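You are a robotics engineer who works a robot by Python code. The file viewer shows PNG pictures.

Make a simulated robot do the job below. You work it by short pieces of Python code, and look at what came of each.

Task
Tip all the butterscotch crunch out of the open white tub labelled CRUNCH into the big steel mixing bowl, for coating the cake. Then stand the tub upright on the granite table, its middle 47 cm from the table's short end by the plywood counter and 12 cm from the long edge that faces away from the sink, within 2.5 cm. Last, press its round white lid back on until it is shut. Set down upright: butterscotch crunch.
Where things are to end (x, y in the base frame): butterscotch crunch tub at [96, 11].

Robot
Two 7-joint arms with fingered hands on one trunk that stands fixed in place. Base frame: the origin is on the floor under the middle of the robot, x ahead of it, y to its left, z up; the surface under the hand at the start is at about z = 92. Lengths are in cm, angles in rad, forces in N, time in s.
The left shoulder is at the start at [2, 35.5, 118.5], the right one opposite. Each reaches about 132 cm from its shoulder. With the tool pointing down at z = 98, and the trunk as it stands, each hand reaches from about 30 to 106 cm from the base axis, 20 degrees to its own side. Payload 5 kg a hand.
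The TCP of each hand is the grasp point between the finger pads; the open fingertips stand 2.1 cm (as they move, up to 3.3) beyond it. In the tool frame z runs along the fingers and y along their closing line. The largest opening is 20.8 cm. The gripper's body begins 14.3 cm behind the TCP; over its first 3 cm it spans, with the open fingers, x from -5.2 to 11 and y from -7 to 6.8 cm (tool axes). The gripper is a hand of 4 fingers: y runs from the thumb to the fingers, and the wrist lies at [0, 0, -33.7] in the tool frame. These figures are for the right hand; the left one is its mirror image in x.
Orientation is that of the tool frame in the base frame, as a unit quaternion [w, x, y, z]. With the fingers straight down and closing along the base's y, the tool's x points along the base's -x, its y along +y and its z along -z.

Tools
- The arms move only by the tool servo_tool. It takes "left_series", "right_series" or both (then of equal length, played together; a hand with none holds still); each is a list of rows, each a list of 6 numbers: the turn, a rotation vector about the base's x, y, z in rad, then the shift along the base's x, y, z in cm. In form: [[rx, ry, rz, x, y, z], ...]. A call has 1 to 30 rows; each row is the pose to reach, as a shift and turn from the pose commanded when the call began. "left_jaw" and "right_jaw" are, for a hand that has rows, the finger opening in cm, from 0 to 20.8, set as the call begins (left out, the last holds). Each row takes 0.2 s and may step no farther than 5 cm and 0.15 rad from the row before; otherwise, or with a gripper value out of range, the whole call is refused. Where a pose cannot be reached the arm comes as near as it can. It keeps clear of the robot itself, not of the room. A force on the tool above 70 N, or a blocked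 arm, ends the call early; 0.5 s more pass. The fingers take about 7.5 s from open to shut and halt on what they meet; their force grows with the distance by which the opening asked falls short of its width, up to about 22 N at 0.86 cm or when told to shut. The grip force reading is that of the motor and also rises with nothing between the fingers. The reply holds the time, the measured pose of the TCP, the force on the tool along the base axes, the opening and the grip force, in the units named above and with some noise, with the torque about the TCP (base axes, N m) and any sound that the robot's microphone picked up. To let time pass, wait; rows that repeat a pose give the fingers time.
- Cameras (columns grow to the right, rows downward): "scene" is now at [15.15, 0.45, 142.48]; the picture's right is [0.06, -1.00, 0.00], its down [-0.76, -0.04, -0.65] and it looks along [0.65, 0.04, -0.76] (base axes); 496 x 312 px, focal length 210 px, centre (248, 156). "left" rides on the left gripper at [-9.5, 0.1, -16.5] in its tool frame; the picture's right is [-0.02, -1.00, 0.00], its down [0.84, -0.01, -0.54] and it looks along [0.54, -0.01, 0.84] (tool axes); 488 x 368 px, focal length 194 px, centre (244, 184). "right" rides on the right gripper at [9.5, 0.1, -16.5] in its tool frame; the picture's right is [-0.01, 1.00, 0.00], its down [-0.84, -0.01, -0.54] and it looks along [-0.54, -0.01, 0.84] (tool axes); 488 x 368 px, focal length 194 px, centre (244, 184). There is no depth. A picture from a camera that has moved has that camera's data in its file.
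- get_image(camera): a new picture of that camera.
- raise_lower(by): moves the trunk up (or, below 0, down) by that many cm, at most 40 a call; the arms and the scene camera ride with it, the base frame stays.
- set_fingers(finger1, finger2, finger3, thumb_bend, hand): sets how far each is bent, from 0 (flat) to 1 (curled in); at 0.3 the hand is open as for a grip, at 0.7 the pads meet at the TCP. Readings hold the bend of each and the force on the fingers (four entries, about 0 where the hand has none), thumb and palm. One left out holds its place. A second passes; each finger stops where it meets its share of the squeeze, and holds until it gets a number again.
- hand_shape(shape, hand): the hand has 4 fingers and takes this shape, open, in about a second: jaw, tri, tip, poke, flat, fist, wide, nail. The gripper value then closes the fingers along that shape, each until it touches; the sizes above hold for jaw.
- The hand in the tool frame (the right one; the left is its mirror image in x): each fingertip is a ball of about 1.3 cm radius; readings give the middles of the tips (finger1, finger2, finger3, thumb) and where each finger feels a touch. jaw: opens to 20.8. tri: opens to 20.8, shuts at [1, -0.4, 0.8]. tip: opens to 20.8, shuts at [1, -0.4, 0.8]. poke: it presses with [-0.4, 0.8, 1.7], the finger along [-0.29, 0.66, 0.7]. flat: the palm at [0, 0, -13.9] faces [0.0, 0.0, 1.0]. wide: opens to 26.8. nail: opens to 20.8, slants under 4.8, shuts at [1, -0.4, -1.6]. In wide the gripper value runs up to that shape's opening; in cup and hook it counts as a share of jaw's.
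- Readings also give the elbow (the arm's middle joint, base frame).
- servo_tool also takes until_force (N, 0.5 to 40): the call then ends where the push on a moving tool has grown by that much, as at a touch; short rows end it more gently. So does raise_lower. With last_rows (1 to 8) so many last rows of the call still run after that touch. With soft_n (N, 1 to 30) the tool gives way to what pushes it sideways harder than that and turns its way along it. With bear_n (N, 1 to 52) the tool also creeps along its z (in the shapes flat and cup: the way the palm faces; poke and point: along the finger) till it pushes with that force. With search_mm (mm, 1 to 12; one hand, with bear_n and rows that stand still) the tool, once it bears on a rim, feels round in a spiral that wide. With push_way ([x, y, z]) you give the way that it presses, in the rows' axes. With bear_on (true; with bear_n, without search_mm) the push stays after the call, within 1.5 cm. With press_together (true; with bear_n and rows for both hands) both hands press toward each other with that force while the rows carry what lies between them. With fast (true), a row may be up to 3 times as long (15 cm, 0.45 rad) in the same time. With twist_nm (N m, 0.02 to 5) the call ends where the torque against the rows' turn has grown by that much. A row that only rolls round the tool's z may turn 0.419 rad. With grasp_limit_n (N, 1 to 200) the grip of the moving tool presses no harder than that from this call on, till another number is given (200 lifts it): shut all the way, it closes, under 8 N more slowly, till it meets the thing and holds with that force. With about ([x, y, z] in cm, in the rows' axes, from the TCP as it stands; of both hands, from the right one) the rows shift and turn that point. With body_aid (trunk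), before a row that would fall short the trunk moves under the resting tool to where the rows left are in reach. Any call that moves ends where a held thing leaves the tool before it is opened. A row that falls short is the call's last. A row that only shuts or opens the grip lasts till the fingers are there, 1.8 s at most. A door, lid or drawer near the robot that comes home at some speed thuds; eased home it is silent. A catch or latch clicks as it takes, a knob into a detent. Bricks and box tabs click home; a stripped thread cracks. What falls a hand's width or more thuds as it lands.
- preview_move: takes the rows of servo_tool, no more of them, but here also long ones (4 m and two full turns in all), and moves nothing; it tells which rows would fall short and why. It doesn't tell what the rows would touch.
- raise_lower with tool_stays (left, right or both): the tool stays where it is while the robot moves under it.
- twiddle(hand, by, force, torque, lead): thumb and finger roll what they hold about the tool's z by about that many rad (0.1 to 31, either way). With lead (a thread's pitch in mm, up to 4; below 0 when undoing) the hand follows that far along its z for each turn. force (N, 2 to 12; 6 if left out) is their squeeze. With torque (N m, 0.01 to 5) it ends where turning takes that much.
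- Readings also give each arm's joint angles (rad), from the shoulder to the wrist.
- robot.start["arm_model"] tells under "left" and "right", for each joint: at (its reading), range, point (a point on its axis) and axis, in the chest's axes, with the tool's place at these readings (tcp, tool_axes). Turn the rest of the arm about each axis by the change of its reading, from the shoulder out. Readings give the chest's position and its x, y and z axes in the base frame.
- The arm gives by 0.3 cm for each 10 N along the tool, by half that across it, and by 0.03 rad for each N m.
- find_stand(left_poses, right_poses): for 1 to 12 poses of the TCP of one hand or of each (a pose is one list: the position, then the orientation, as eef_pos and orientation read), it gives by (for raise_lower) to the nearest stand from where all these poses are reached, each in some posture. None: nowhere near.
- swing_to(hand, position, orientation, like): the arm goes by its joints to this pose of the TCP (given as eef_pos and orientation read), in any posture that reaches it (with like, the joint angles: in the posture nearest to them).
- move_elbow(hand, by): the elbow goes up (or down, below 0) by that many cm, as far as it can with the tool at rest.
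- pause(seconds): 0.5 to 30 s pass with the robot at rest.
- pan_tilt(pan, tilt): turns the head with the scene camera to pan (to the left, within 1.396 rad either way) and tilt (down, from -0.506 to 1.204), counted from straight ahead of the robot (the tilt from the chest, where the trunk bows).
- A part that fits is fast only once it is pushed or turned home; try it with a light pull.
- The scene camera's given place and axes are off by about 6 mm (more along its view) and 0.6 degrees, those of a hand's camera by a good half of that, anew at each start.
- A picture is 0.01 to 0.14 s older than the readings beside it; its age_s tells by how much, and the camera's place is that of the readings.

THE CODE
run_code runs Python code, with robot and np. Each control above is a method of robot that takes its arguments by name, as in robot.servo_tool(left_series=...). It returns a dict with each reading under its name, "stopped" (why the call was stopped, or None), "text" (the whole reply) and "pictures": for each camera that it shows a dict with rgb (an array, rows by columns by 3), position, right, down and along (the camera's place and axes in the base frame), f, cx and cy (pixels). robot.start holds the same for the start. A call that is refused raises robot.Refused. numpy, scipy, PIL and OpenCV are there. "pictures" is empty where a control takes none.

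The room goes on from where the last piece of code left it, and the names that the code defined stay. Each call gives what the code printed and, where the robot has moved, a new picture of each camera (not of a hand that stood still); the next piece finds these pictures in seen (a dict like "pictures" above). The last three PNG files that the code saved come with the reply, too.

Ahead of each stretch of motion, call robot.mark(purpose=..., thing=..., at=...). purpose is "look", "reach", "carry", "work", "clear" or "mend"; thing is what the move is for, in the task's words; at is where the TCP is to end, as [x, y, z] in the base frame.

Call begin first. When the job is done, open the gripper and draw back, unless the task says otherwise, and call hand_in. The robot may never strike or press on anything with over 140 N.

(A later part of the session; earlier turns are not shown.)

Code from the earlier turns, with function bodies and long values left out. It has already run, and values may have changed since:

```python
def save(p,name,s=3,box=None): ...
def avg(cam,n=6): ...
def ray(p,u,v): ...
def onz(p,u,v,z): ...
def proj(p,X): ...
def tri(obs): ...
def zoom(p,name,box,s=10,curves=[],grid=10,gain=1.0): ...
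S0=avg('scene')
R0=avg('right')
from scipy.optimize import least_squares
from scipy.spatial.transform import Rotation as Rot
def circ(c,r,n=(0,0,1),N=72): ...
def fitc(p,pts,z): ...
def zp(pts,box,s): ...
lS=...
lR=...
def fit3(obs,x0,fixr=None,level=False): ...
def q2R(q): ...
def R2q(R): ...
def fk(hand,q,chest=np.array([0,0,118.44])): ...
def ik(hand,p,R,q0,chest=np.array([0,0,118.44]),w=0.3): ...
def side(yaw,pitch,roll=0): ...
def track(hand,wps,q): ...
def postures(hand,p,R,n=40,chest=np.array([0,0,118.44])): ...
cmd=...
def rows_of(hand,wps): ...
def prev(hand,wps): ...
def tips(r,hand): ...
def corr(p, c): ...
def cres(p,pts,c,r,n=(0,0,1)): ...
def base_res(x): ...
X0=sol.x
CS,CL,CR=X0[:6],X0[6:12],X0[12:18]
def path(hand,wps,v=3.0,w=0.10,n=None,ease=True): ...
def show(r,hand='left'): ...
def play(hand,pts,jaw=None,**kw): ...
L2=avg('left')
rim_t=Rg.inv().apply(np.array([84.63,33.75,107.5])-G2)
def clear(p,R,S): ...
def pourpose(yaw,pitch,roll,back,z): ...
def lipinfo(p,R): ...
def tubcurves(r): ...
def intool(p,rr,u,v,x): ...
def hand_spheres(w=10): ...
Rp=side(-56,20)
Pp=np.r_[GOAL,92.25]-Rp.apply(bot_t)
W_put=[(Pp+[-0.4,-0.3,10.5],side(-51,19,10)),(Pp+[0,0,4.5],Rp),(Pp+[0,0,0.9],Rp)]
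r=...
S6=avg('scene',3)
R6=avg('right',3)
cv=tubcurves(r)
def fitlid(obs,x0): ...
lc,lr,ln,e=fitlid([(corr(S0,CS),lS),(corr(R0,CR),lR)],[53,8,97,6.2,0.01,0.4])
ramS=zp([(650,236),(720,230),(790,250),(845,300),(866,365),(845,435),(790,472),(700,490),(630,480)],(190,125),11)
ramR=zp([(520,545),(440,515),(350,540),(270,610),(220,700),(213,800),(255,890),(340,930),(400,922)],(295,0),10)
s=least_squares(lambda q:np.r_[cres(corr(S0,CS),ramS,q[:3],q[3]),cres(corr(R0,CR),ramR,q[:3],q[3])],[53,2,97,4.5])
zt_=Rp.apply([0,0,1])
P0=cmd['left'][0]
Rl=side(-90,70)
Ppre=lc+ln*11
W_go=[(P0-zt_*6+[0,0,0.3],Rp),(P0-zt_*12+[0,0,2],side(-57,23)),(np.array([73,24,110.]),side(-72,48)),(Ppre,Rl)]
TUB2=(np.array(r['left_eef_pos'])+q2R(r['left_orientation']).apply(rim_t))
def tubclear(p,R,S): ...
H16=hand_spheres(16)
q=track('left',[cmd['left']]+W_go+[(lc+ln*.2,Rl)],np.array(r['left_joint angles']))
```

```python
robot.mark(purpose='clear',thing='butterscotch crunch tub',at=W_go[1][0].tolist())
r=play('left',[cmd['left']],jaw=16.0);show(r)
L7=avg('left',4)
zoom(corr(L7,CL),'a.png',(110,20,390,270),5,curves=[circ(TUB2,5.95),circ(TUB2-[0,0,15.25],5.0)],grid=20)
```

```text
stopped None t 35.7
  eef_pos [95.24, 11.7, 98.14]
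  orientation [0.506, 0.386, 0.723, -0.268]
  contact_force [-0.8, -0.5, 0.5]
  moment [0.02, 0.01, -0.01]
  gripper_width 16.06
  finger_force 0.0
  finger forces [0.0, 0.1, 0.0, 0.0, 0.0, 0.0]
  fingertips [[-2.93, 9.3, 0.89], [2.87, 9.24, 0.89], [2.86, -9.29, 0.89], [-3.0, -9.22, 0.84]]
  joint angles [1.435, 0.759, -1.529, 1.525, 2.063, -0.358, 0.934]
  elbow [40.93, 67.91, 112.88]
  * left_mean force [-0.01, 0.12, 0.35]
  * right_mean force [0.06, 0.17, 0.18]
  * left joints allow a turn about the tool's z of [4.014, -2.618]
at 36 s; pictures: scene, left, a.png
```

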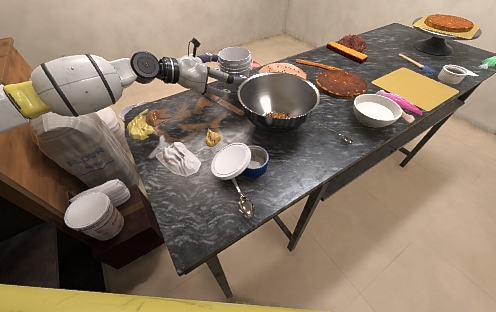

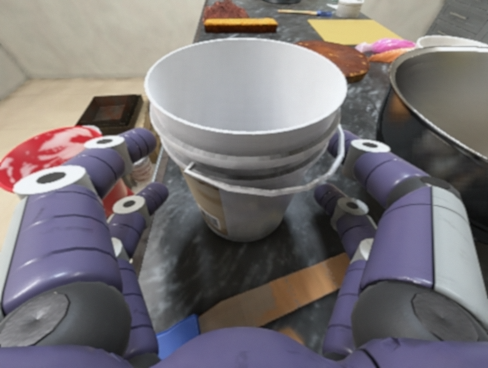

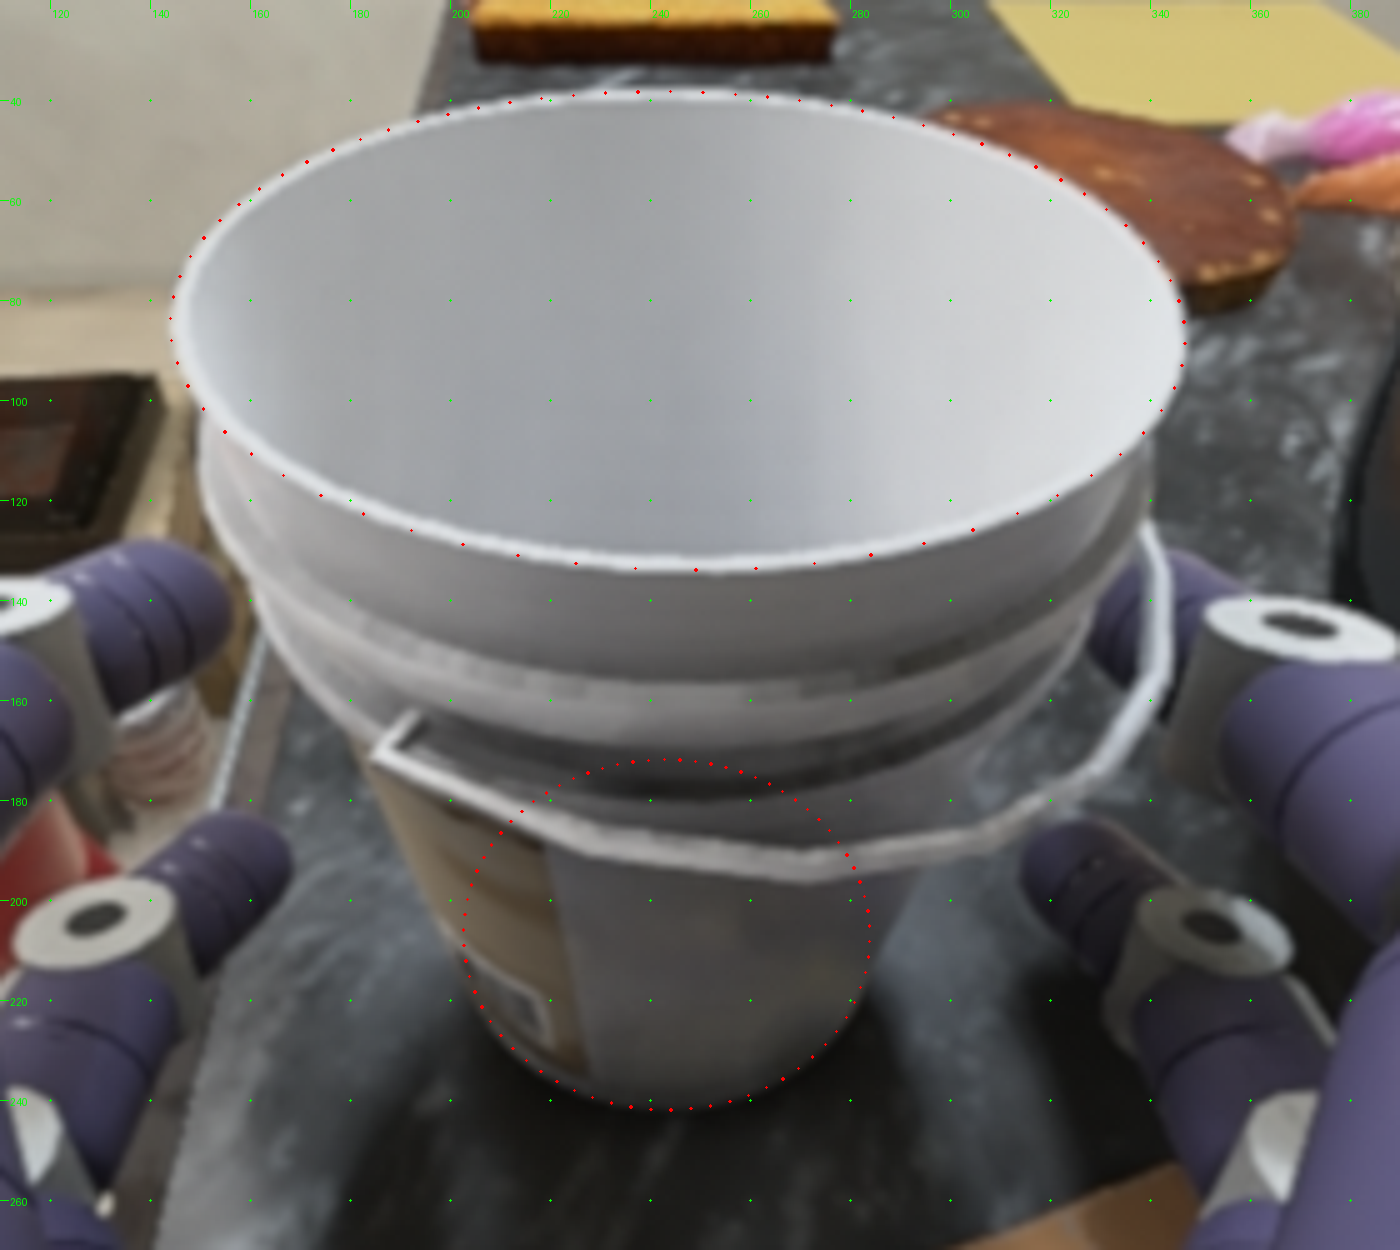

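```python
r7=r
robot.mark(purpose='reach',thing='round white lid',at=(lc+ln*0.2).tolist())
Ppre=lc+ln*8
W_go=[(P0-zt_*6+[0,0,0.2],Rp),(P0-zt_*12+[0,0,2],side(-57,23)),(np.array([73,24,109.5]),side(-72,48)),(np.array([58,16,107.5]),side(-87,67)),(Ppre,Rl)]
pts=path('left',W_go,v=2.8);print(len(pts),min(clear(p,R,H16) for p,R in pts))
r=play('left',pts);show(r);r8=r
L8=avg('left');S8=avg('scene');R8=avg('right')
zoom(corr(L8,CL),'a.png',(160,80,330,230),8,curves=[circ(lc,lr,ln)])
zoom(corr(R8,CR),'b.png',(270,170,360,255),10,curves=[circ(TUB2,5.95),circ(TUB2-[0,0,15.25],5.0)])
```

```text
22 2.3971860046603477
stopped None t 40.5
  eef_pos [53.94, 11.55, 103.01]
  orientation [0.124, 0.696, 0.696, -0.121]
  contact_force [-0.4, -0.6, -0.1]
  moment [0.0, -0.03, -0.02]
  gripper_width 16.07
  finger_force 0.0
  finger forces [0.0, 0.0, 0.1, 0.0, 0.0, 0.0]
  fingertips [[-2.93, 9.3, 0.89], [2.87, 9.24, 0.89], [2.86, -9.29, 0.89], [-3.0, -9.22, 0.84]]
  joint angles [1.93, 0.757, -1.63, 2.089, 1.972, -1.267, 1.319]
  elbow [39.05, 67.8, 131.9]
  * left joints allow a turn about the tool's z of [4.363, -2.269]
at 41 s; pictures: scene, left, a.png, b.png
```

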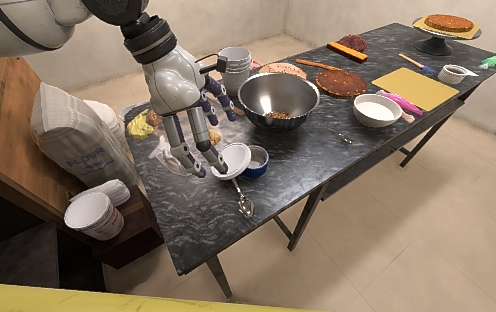

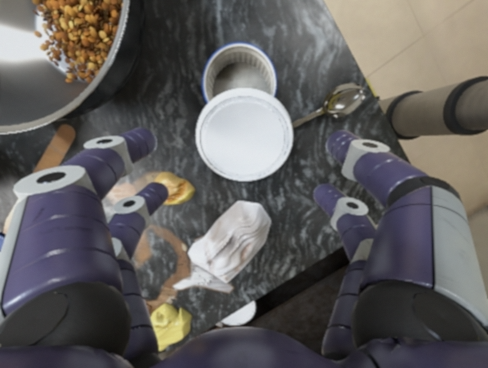

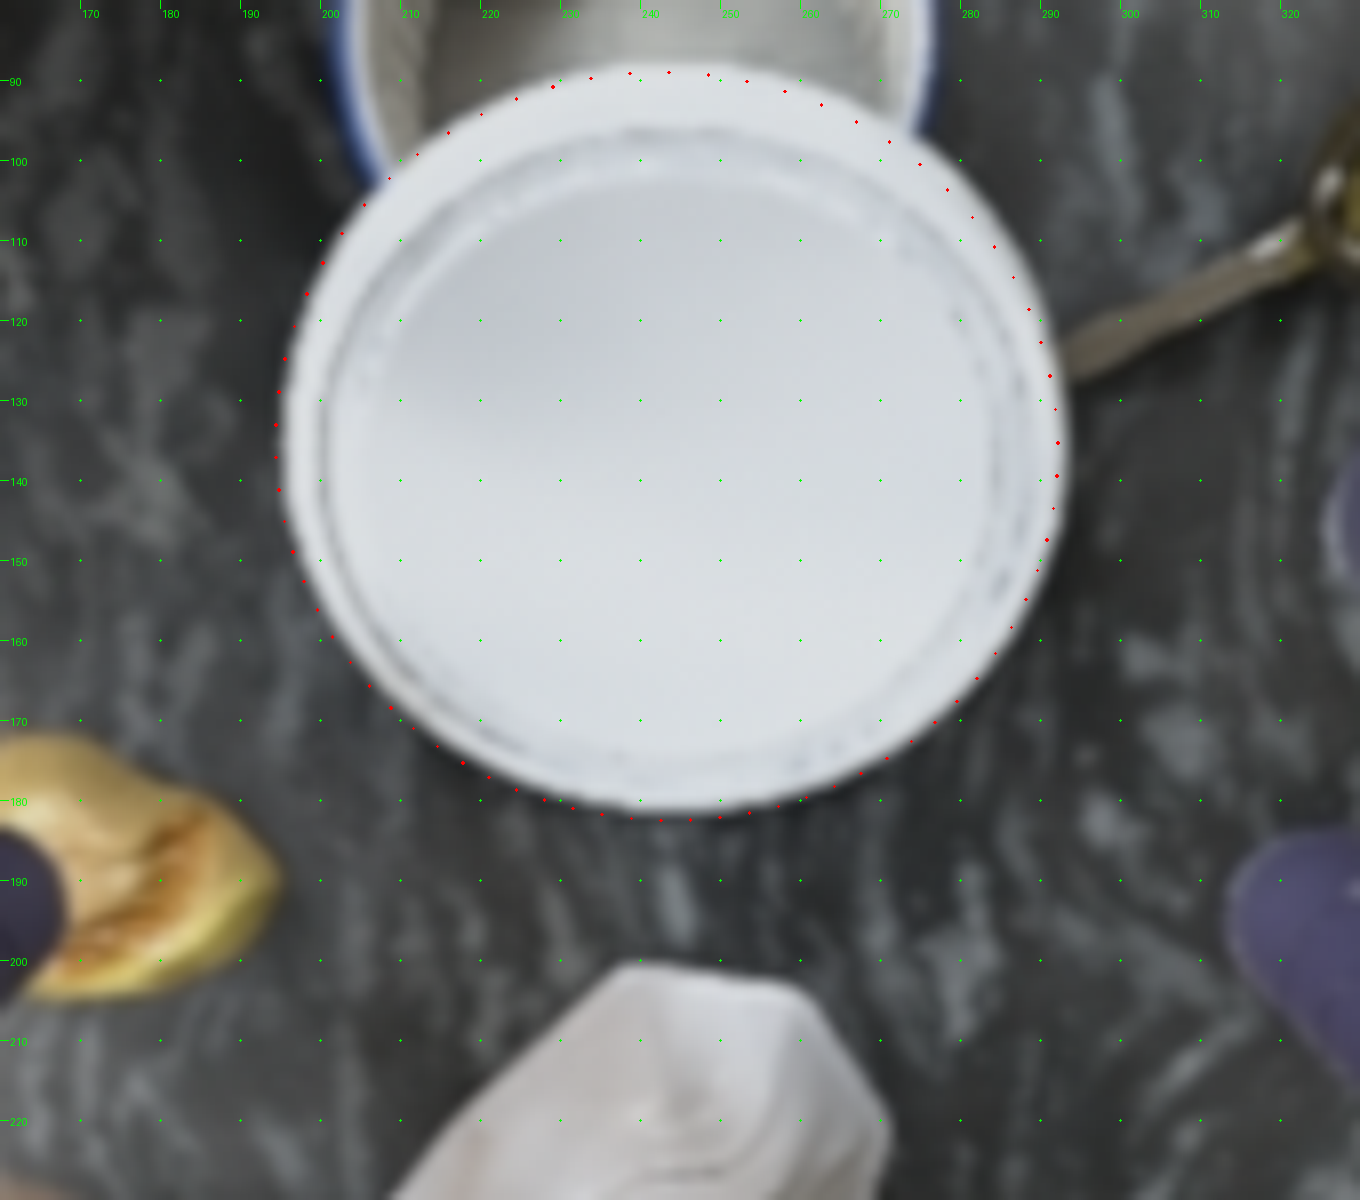

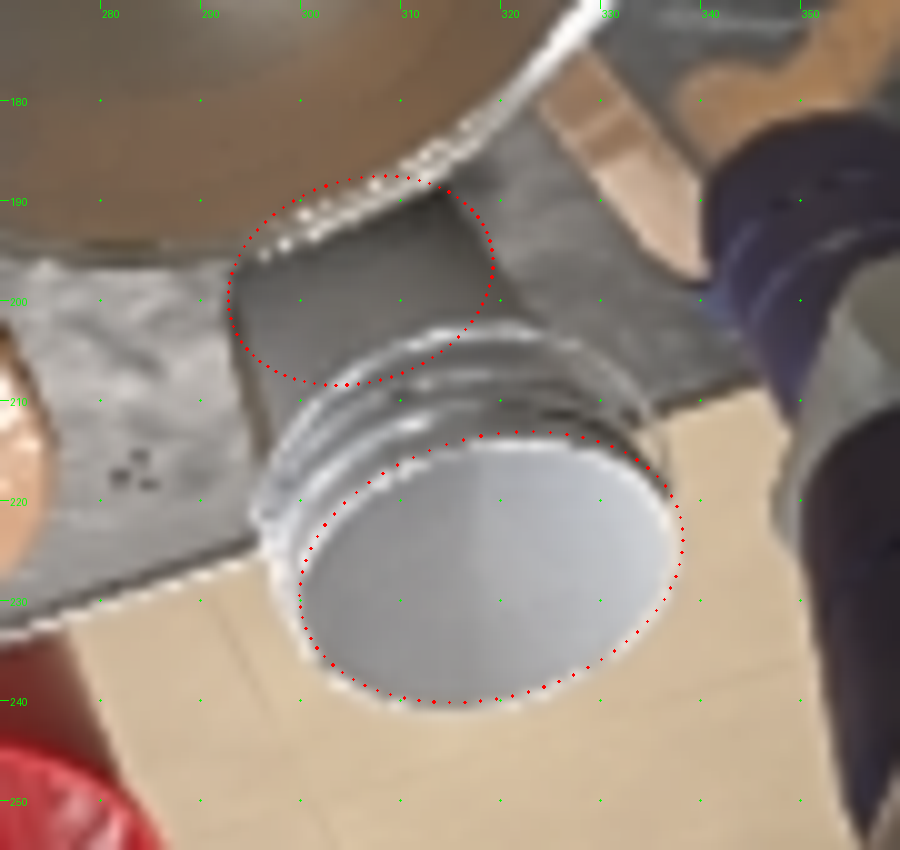

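```python
from scipy.ndimage import map_coordinates,gaussian_filter1d
def support(p,c,rad,n,h,N):
    n=np.array(n,float);n/=np.linalg.norm(n)
    uv=proj(p,np.r_[circ(c,rad,n,240),circ(np.array(c)-n*h,rad,n,240)])
    s=uv@N.T;i=s.argmax(0);return s.max(0),uv[i]
def edges(p,c,rad,n,h,rng_=2.5,thr=14,K=72,sign=1,ch=None):
    a=np.linspace(0,2*np.pi,K,endpoint=False);N=np.c_[np.cos(a),np.sin(a)]
    _,uv=support(p,c,rad,n,h,N)
    g=np.asarray(p['rgb']).mean(2) if ch is None else np.asarray(p['rgb'])[...,ch]
    t=np.arange(-rng_-1,rng_+1.01,.1);E=[];NN=[]
    for u,nn in zip(uv,N):
        x=u+t[:,None]*nn;pr=map_coordinates(g,[x[:,1]-.5,x[:,0]-.5],order=1)
        gr=-gaussian_filter1d(pr,5,order=1)*10
        gr=abs(gr) if sign==0 else gr*sign
        i=10+np.argmax(gr[10:-10])
        if gr[i]>thr and 10<i<len(t)-11: E.append(x[i]);NN.append(nn)
    return np.array(E),np.array(NN)
def sres(p,EN,c,rad,n,h):
    E,N=EN;s,_=support(p,c,rad,n,h,N);return np.sum(E*N,1)-s
views=[('S',S6),('R',R6),('L',L8)]
Cm={'S':CS,'L':CL,'R':CR}
ED=[edges(corr(p,Cm[k]),lc+[-.1,0,0.1],6.3,ln,1.0,thr=16) for k,p in views]
print([len(e[0]) for e in ED])
rimL2=zp([(156,300),(175,238),(250,170),(350,125),(480,97),(610,90),(740,98),(870,125),(980,172),(1060,235),(1090,315),(1060,395),(980,455),(860,503),(740,522),(620,526),(480,514),(360,485),(250,432),(180,365)],(120,20),5)
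botL2=zp([(470,1010),(520,1045),(570,1062),(620,1066),(680,1056),(730,1030),(770,995)],(120,20),5)
def full_res(x):
    b=x[:38];C={'S':x[0:6],'L':x[6:12],'R':x[12:18]};q=x[38:]
    tx,ty,tz,tr,zb,br=x[18:24]
    l2=corr(L2,C['L'])
    out=[base_res(b),cres(l2,rimL2,[tx,ty,tz],tr-0.06)/1.2,cres(l2,botL2,[tx,ty,zb],br)/1.5]
    for i,((k,p),EN) in enumerate(zip(views,ED)):
        out.append((sres(corr(p,C[k]),EN,q[:3],q[3],[q[4],q[5],1],q[6])-q[7+i])/0.6)
    out.append((q[7:10]-0.25)/0.15)
    return np.concatenate(out)
sol=least_squares(full_res,np.r_[X0,lc,6.3,0.02,0.4,1.1,.25,.25,.25],x_scale='jac',loss='soft_l1');X1=sol.x
np.set_printoptions(precision=3)
print(X1[:6],X1[6:12],X1[12:18],X1[18:24],X1[24:28],X1[38:],np.std(sol.fun),sep='\n')
print(np.sqrt(np.diag(np.linalg.inv(sol.jac.T@sol.jac)))[38:])
CS,CL,CR=X1[:6],X1[6:12],X1[12:18]
lc=X1[38:41];lr=X1[41];ln=np.r_[X1[42:44],1];ln/=np.linalg.norm(ln);lh=X1[44]
print(ln,np.degrees(np.arccos(ln[2])),'lowest',circ(lc-ln*lh,lr,ln)[:,2].min())
print('pod',[onz(corr(L8,CL),160+u/8,80+v/8,93) for u,v in [(60,735),(200,790),(283,878)]],'cloth',[onz(corr(L8,CL),160+u/8,80+v/8,93) for u,v in [(625,962),(800,985)]])
cv=[circ(lc,lr,ln),circ(lc-ln*lh,lr,ln)]
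zoom(corr(S6,CS),'a.png',(200,135,280,195),12,curves=cv)
zoom(corr(R6,CR),'b.png',(305,35,390,110),12,curves=cv)
zoom(corr(L8,CL),'c.png',(180,80,310,195),8,curves=cv)
```

```text
[72, 72, 71]
[-0.393 -0.476 -0.306 -0.001 -0.008 -0.01 ]
[-0.112  0.044 -0.107 -0.005  0.008  0.003]
[-0.063  0.106 -0.112 -0.    -0.    -0.001]
[ 84.77   33.795 107.45    6.075  92.246   5.061]
[ 74.91   -4.904 104.51   13.034]
[53.495  8.485 95.724  6.352  0.015  0.416  0.407 -0.047  0.306  0.281]
0.7239769953544297
[0.156 0.114 0.302 0.057 0.008 0.015 0.185 0.15  0.141 0.149]
[0.014 0.384 0.923] 22.58348069879999 lowest 92.910401784683
pod [array([64.908, 13.095, 93.   ]), array([62.353, 14.119, 93.   ]), array([60.863, 15.822, 93.   ])] cloth [array([54.305, 17.446, 93.   ]), array([50.884, 17.885, 93.   ])]
at 41 s; pictures: a.png, b.png, c.png
```

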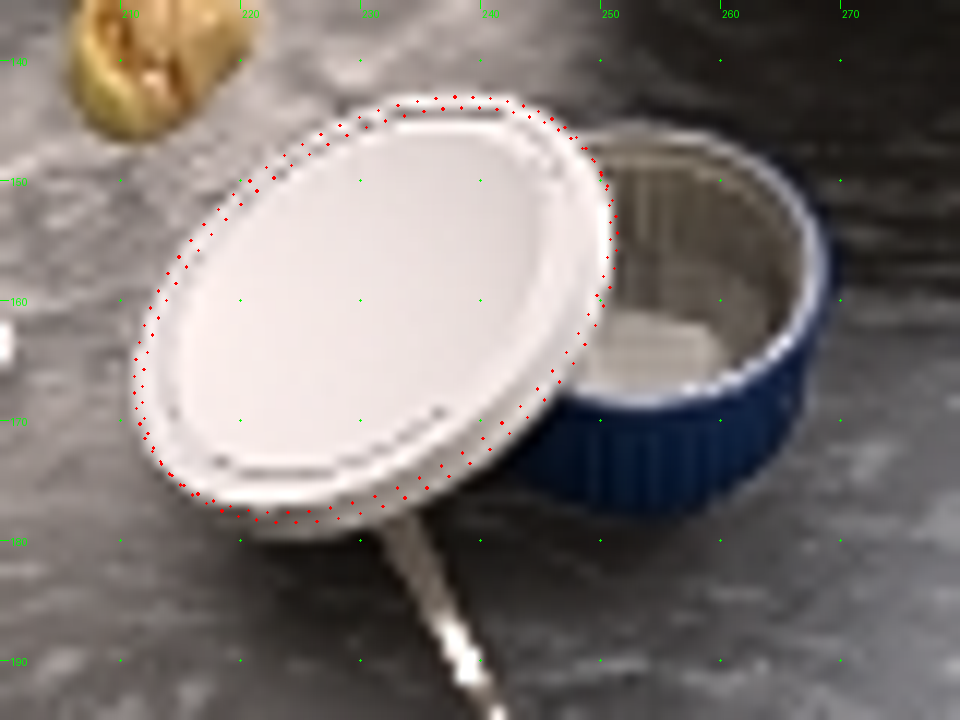

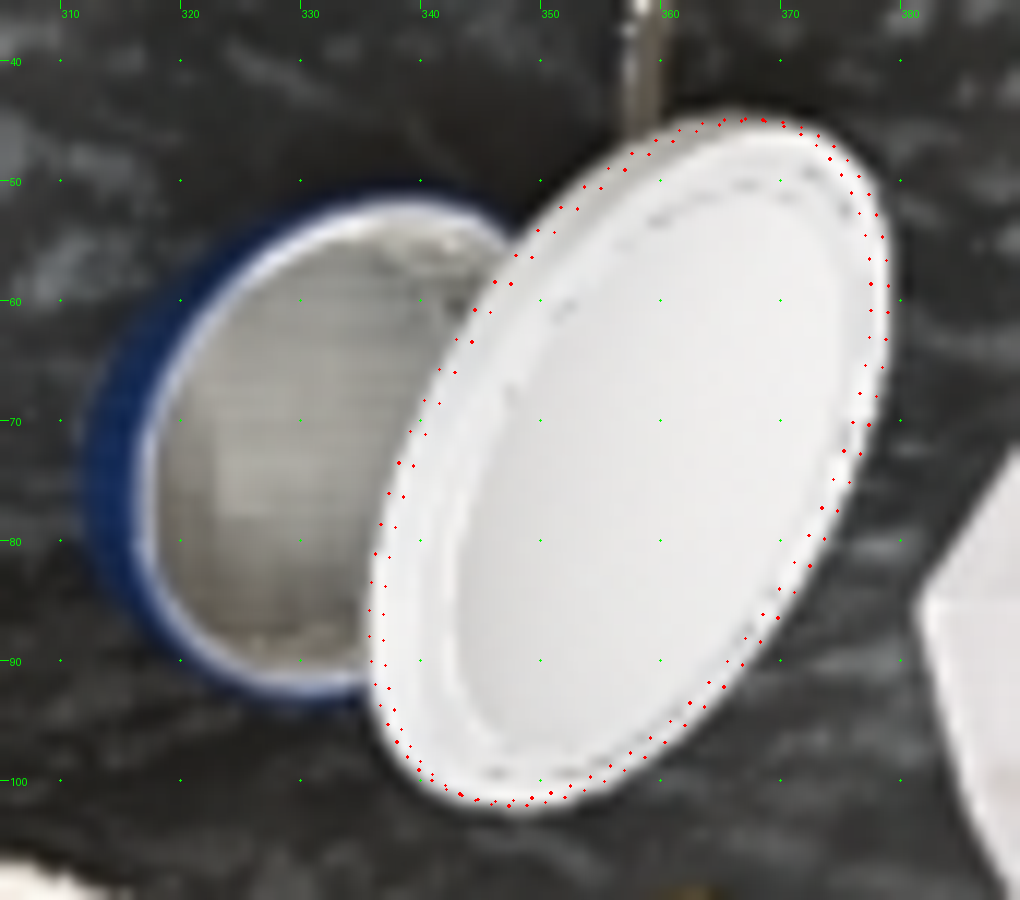

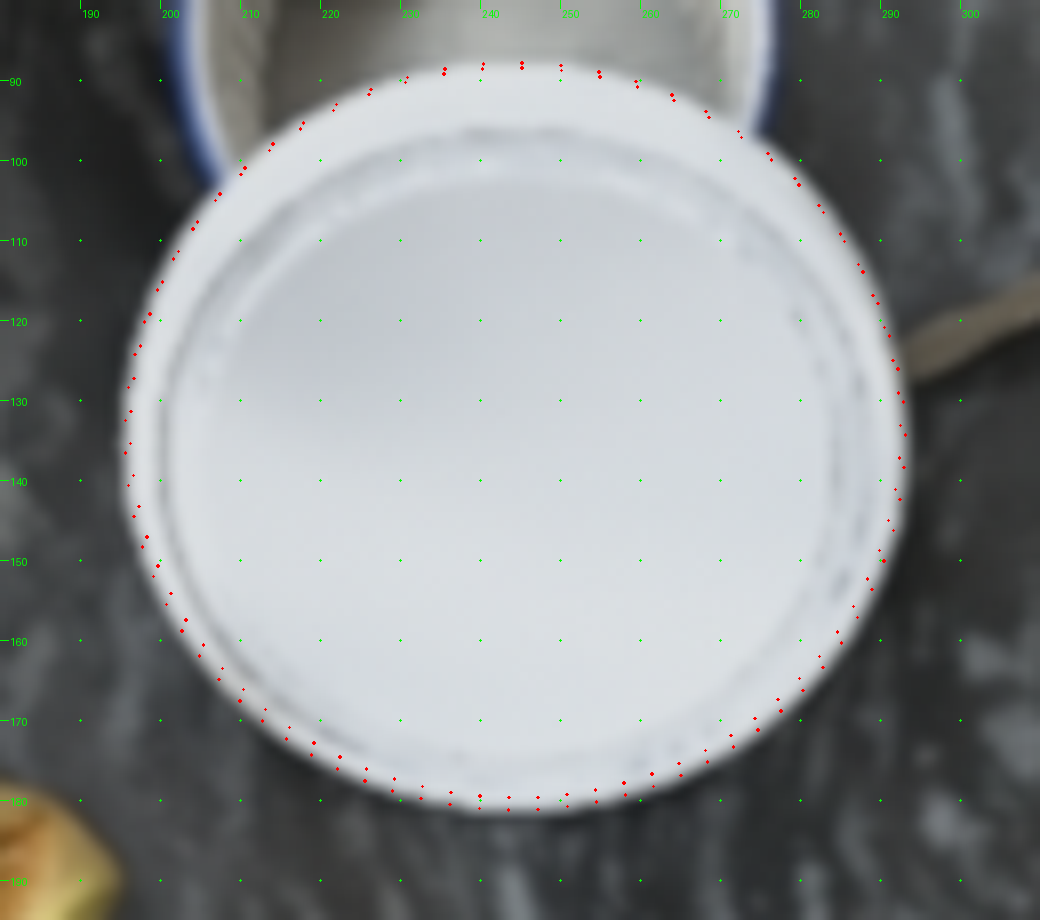

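```python
def logp(p):
    q=dict(p);q['rgb']=np.minimum(np.asarray(p['rgb']),150);return q
def edges2(p,c,rad,n,h):
    E1,N1=edges(logp(p),c,rad,n,h,thr=12,rng_=3);E2,N2=edges(p,c,rad,n,h,thr=12,rng_=2.5)
    E=[];N=[]
    for e,nn in zip(E2,N2):
        j=np.where(N1@nn>0.9999)[0]
        if len(j) and (E1[j[0]]-e)@nn>1.0: e=E1[j[0]]
        E.append(e);N.append(nn)
    return np.array(E),np.array(N)
ED=[edges2(corr(p,{'S':CS,'L':CL,'R':CR}[k]),lc+ln*.1,6.3,ln,0.9) for k,p in views]
grooveL=zp([(165,450),(185,350),(250,240),(340,172),(440,138),(520,132),(620,145),(700,180),(190,560),(240,650),(300,715),(830,350),(858,430),(860,520)],(180,80),8)
grooveS=zp([(460,132),(520,131),(580,132),(428,146),(258,539),(320,552),(380,551),(430,536),(480,507),(513,481),(300,228),(232,302)],(200,135),14)
grooveR=zp([(768,259),(868,216),(950,202),(985,243),(662,360),(597,458),(988,505),(963,602),(875,735),(730,868),(685,888),(590,903)],(305,35),14)
def sup2(p,c,r1,r2,n,h,N):
    n=np.array(n,float);n/=np.linalg.norm(n)
    uv=proj(p,np.r_[circ(c,r1,n,240),circ(np.array(c)-n*h,r2,n,240)])
    return (uv@N.T).max(0)
def full_res(x,table=True):
    b=x[:38];C={'S':x[0:6],'L':x[6:12],'R':x[12:18]};q=x[38:]
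    tx,ty,tz,tr,zb,br=x[18:24];n=np.r_[q[4:6],1];n/=np.linalg.norm(n)
    l2=corr(L2,C['L'])
    out=[base_res(b),cres(l2,rimL2,[tx,ty,tz],tr-0.1)/1.5,cres(l2,botL2,[tx,ty,zb],br)/1.5]
    for i,((k,p),EN,gr) in enumerate(zip(views,ED,[grooveS,grooveR,grooveL])):
        pc=corr(p,C[k])
        out.append((np.sum(EN[0]*EN[1],1)-sup2(pc,q[:3],q[3],q[10],n,q[6],EN[1])-q[7+i])/0.7)
        out.append(cres(pc,gr,q[:3]+n*q[12],q[11],n)/0.7)
    out.append((q[7:10]-0.25)/0.15);out.append([q[12]/0.3])
    if table: out.append([(q[2]-n[2]*q[6]-q[10]*np.hypot(n[0],n[1])-zb)/0.15])
    return np.concatenate(out)
for tb in (False,True):
    sol=least_squares(full_res,np.r_[X0,lc,6.3,0.02,0.4,1.1,.25,.25,.25,6.3,5.5,0],x_scale='jac',loss='soft_l1',args=(tb,));X1=sol.x
    print(X1[:6],X1[6:12],X1[12:18],X1[18:24],X1[38:],np.std(sol.fun),sep='\n')
    print(np.sqrt(np.diag(np.linalg.inv(sol.jac.T@sol.jac)))[38:]);print()
CS,CL,CR=X1[:6],X1[6:12],X1[12:18]
lc=X1[38:41];lr=X1[41];ln=np.r_[X1[42:44],1];ln/=np.linalg.norm(ln);lh=X1[44];lr2=X1[48]
print(ln,np.degrees(np.arccos(ln[2])))
cv=[circ(lc,lr,ln),circ(lc-ln*lh,lr2,ln)]
zoom(corr(S6,CS),'a.png',(200,135,280,195),12,curves=cv)
zoom(corr(R6,CR),'b.png',(305,35,390,110),12,curves=cv)
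q_=dict(corr(L8,CL));q_['rgb']=(q_['rgb']-170)*4
zoom(q_,'c.png',(180,80,310,195),8,curves=cv)
```

```text
[-0.351 -0.492 -0.204 -0.002 -0.008 -0.009]
[-0.097  0.035  0.011 -0.005  0.008  0.004]
[-0.112  0.105 -0.111  0.     0.    -0.001]
[ 84.775  33.769 107.398   6.083  92.218   5.027]
[53.485  8.586 95.897  6.277  0.024  0.457  0.849  0.098  0.325  0.288  6.327  5.6    0.157]
0.7008567548082232
[0.154 0.117 0.295 0.059 0.008 0.015 0.16  0.137 0.141 0.149 0.057 0.053 0.1  ]

[-0.356 -0.412 -0.276 -0.001 -0.008 -0.009]
[-0.099  0.043  0.02  -0.005  0.008  0.004]
[-0.151  0.104 -0.131  0.     0.    -0.001]
[ 84.772  33.771 107.387   6.082  92.279   5.052]
[53.485  8.607 95.824  6.292  0.025  0.462  0.904  0.081  0.295  0.303  6.343  5.62   0.137]
0.7033236014291242
[0.155 0.115 0.285 0.056 0.008 0.014 0.145 0.137 0.128 0.153 0.054 0.047 0.096]

[0.023 0.419 0.908] 24.820570241767697
at 41 s; pictures: a.png, b.png, c.png
```

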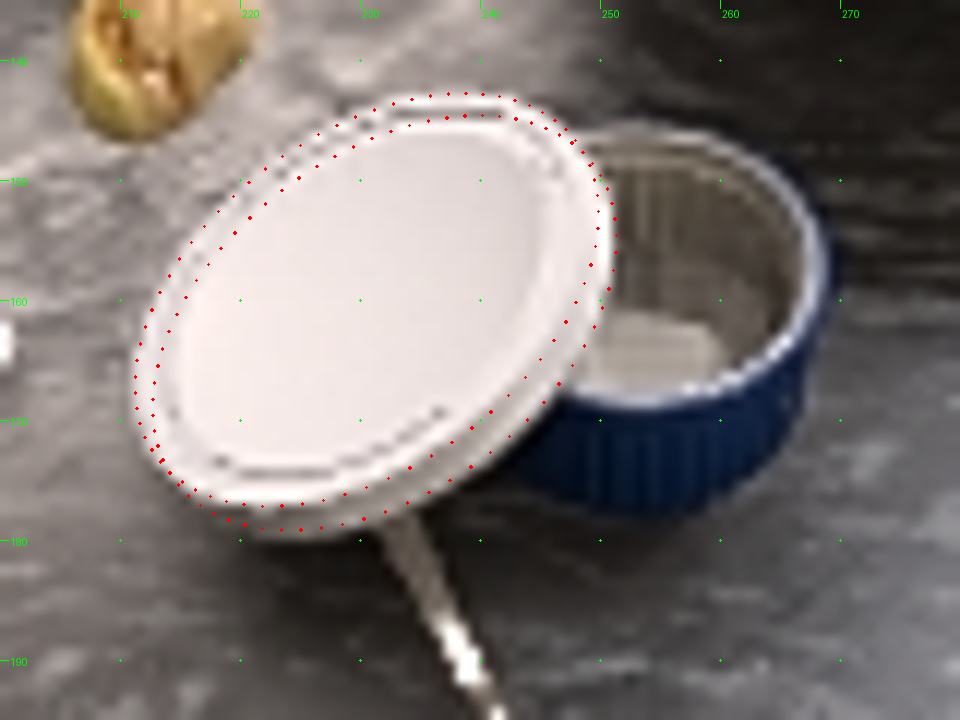

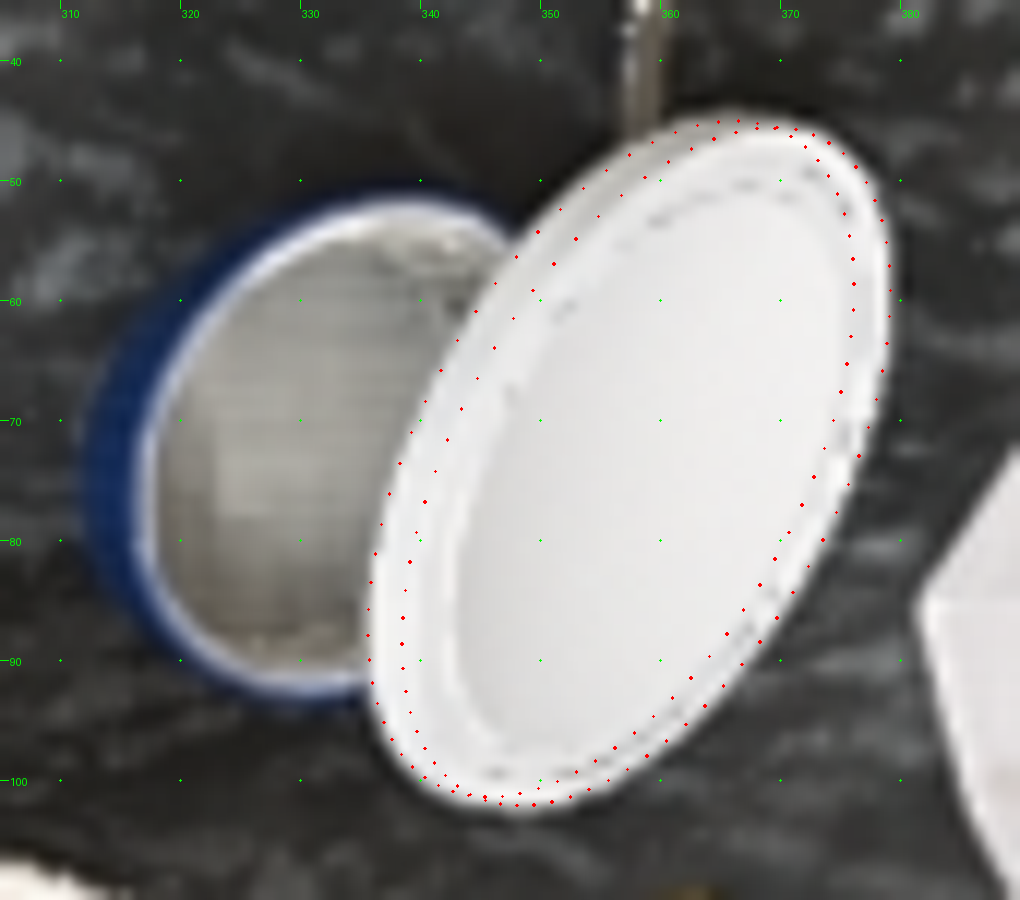

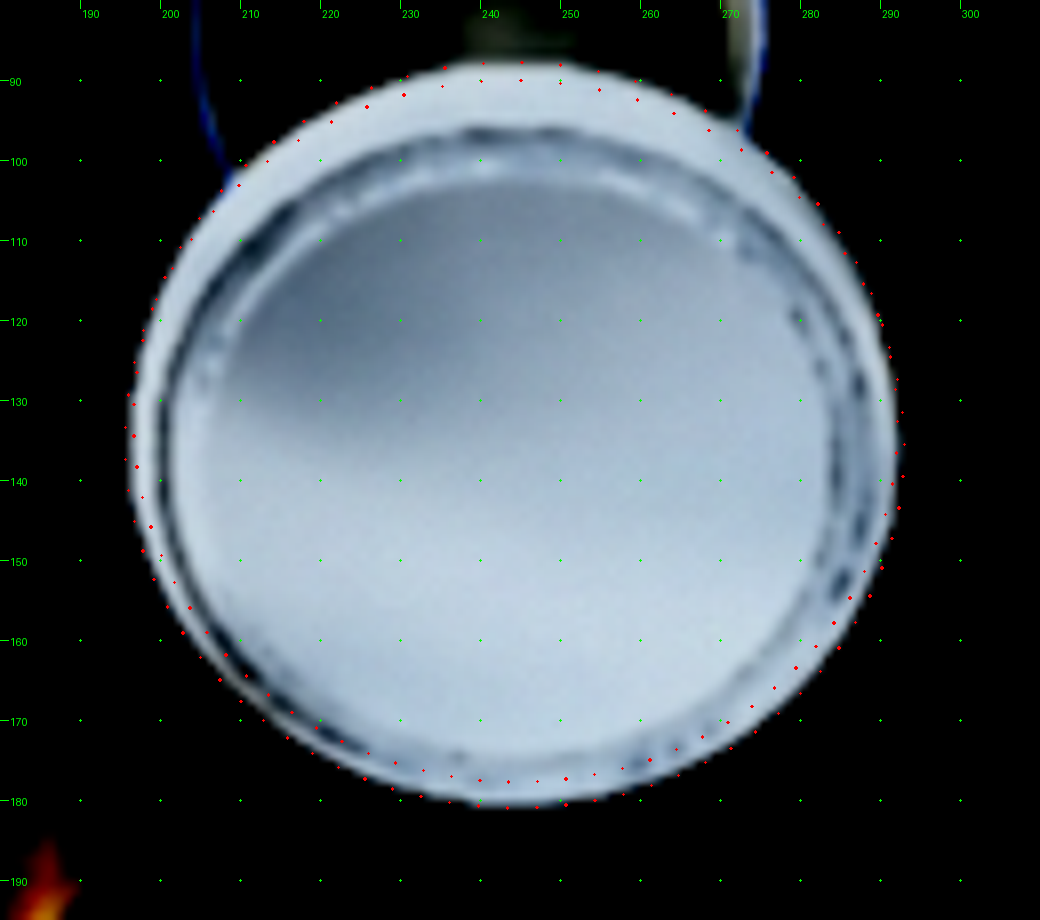

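```python
np.set_printoptions(precision=2)
zz=-ln;yy=np.array([1,0,0.]);yy=yy-zz*(yy@zz);yy/=np.linalg.norm(yy)
Rl0=Rot.from_matrix(np.array([np.cross(yy,zz),yy,zz]).T)
Rlg=Rl0*Rot.from_euler('y',-3.5,degrees=True)
Plg=lc-ln*0.42-Rlg.apply([0,0,0.82])
print(Plg,Rlg.apply([0,0,1]),Plg+Rlg.apply(np.array([[sx,sy,.82] for sx in(-2.9,2.9) for sy in (-8.2,8.2)])))
robot.mark(purpose='reach',thing='round white lid',at=Plg.tolist())
r=play('left',path('left',[(Plg+ln*2.5,Rlg),(Plg,Rlg)],v=1.3,w=0.05),jaw=14.0);show(r);r9=r
L9=avg('left',4);S9=avg('scene',4);R9=avg('right',4)
cv=[circ(lc,lr,ln),circ(lc-ln*lh,lr2,ln),tips(r,'left')]
zoom(corr(S9,CS),'a.png',(195,120,285,205),11,curves=cv)
zoom(corr(R9,CR),'b.png',(305,25,400,120),10,curves=cv)
zoom(corr(L9,CL),'c.png',(130,80,360,250),6,curves=cv,grid=20)
```

```text
[53.49  8.82 96.17] [-0.02 -0.47 -0.88] [[45.28  5.96 96.99]
 [61.68  5.8  96.65]
 [45.27 11.06 94.24]
 [61.67 10.91 93.9 ]]
stopped None t 42.4
  eef_pos [53.48, 8.8, 96.07]
  orientation [0.163, 0.687, 0.685, -0.18]
  contact_force [-0.2, -0.5, -0.9]
  moment [0.02, 0.04, -0.02]
  gripper_width 13.87
  finger_force 0.0
  finger forces [0.0, 0.0, 0.0, 0.1, 0.1, 0.0]
  fingertips [[-2.89, 8.24, 0.85], [2.91, 8.23, 0.85], [2.92, -8.22, 0.97], [-2.98, -8.27, 0.94]]
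  joint angles [1.792, 0.798, -1.656, 2.135, 1.895, -1.084, 1.283]
  elbow [39.47, 69.55, 126.12]
  * left joints allow a turn about the tool's z of [4.363, -2.443]
at 42 s; pictures: scene, left, a.png, b.png, c.png
```

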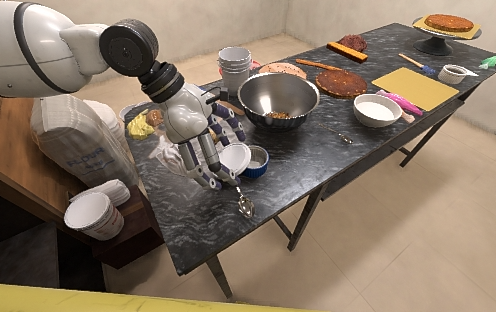

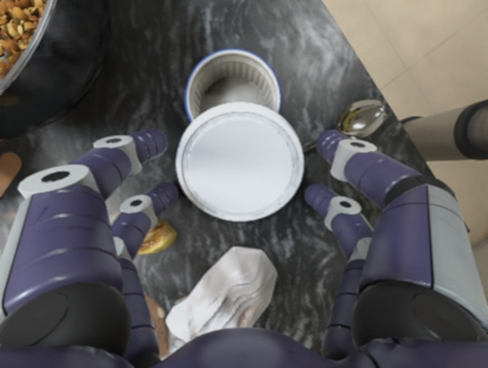

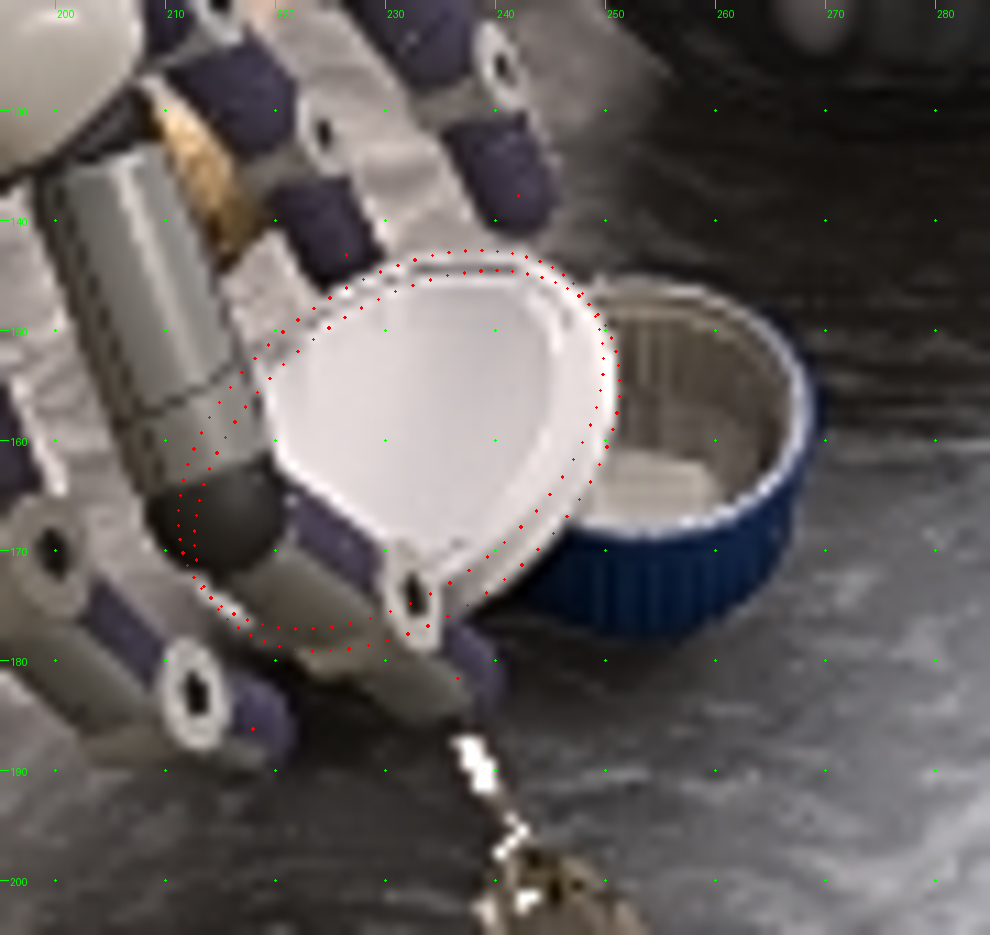

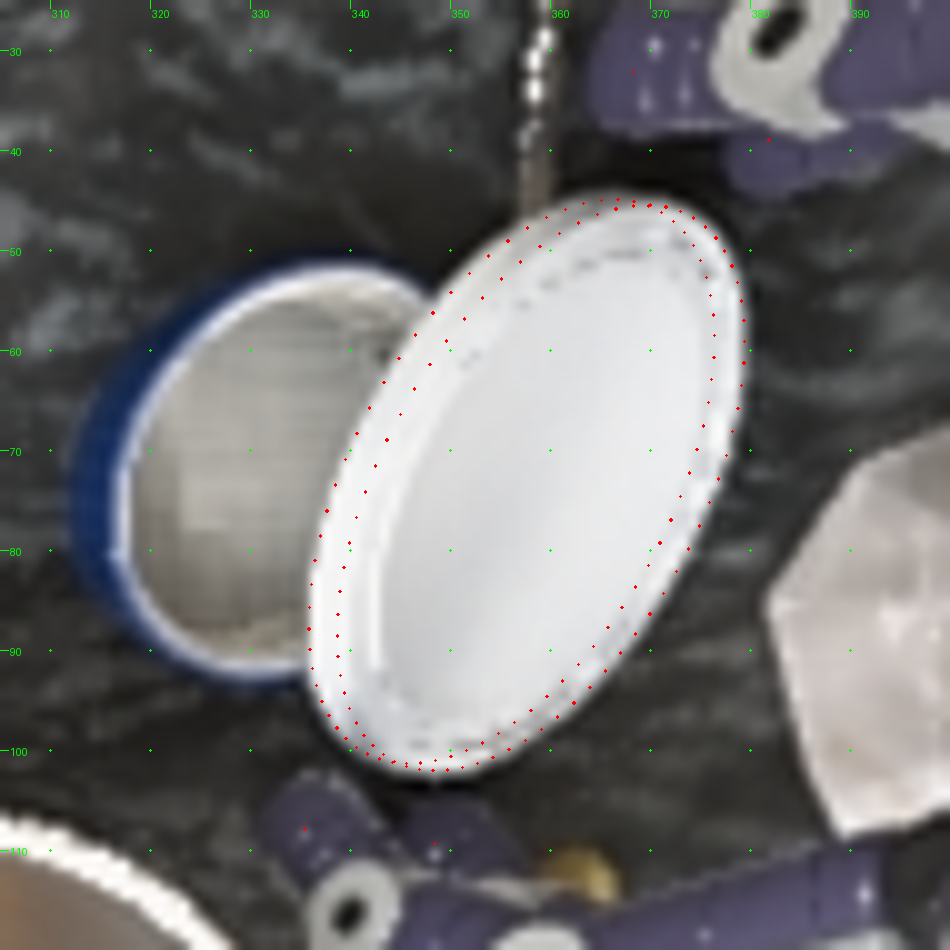

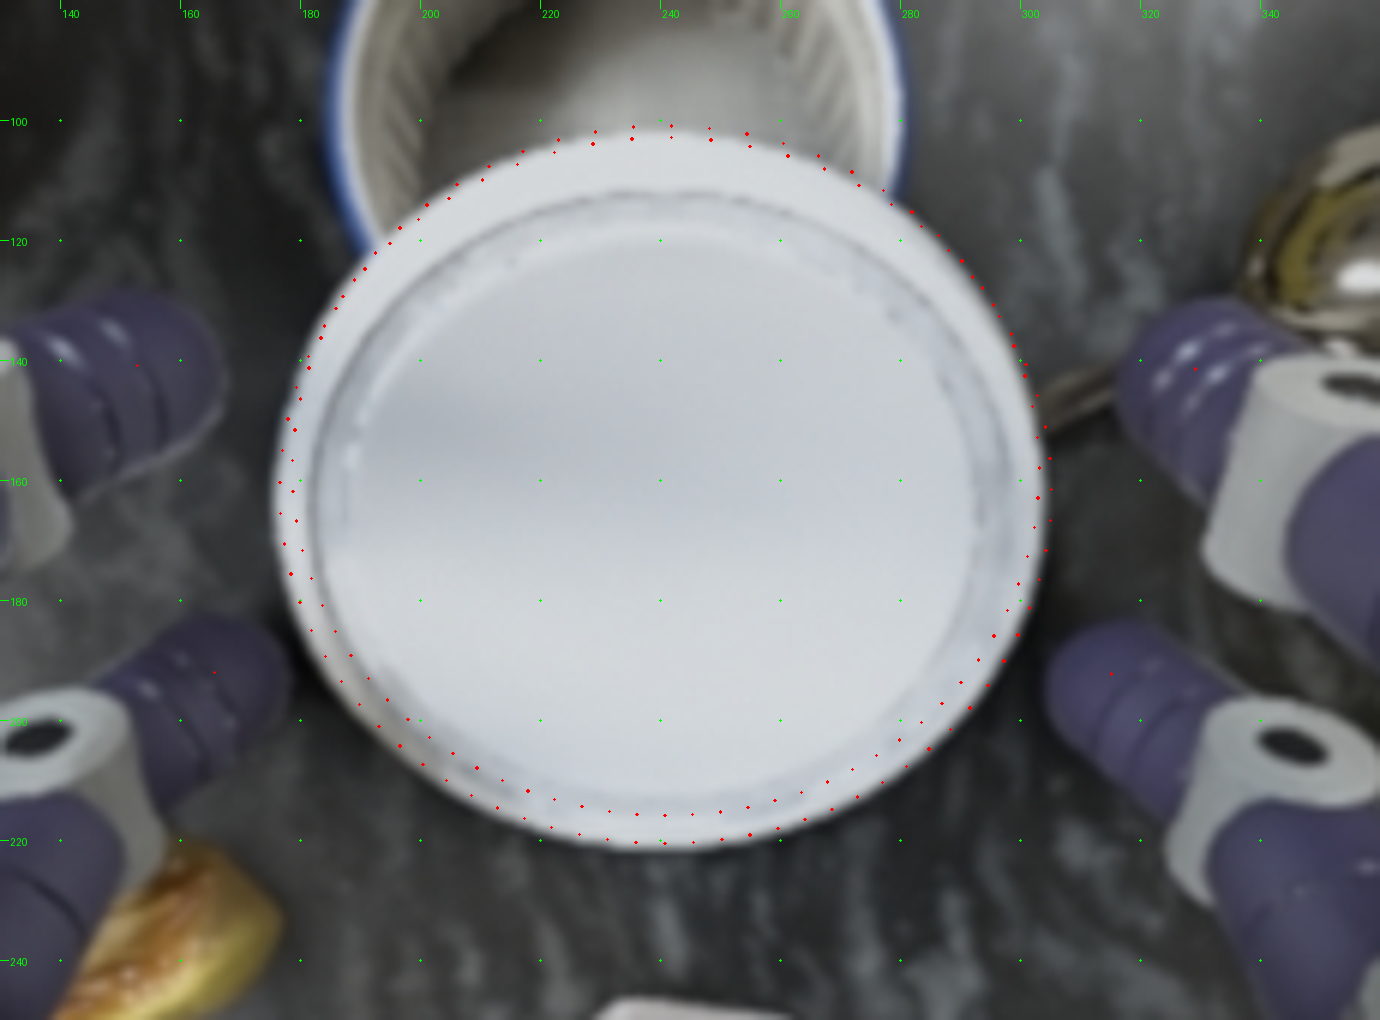

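```python
r=play('left',[cmd['left']],jaw=0,grasp_limit_n=14);show(r)
if r['left_finger_force']<10:
    r=robot.pause(seconds=0.5);show(r)
L10=avg('left',4)
zoom(corr(L10,CL),'c.png',(130,80,360,250),6,curves=cv[:2]+[tips(r,'left')],grid=20)
```

```text
stopped None t 44.4
  eef_pos [53.46, 8.84, 96.12]
  orientation [0.164, 0.687, 0.684, -0.18]
  contact_force [-0.1, -0.7, -0.1]
  moment [-0.01, -0.02, -0.03]
  gripper_width 11.06
  finger_force 14.1
  finger forces [11.1, 9.5, 14.5, 0.0, 6.1, 0.0]
  fingertips [[-2.88, 6.67, 0.77], [2.94, 6.48, 0.84], [2.83, -7.16, 0.85], [-2.94, -6.93, 0.8]]
  joint angles [1.792, 0.799, -1.656, 2.135, 1.894, -1.082, 1.283]
  elbow [39.27, 69.6, 126.04]
  * left_mean force [0.01, 0.12, -0.03]
  * left_touch [[-2.72, 5.74, 0.82], [2.6, 5.47, 0.91], [2.78, -6.1, 0.84], [-2.59, -5.93, 0.91]]
  * right_mean force [0.21, 0.05, 0.06]
  * left joints allow a turn about the tool's z of [4.363, -2.443]
at 44 s; pictures: scene, left, c.png
```

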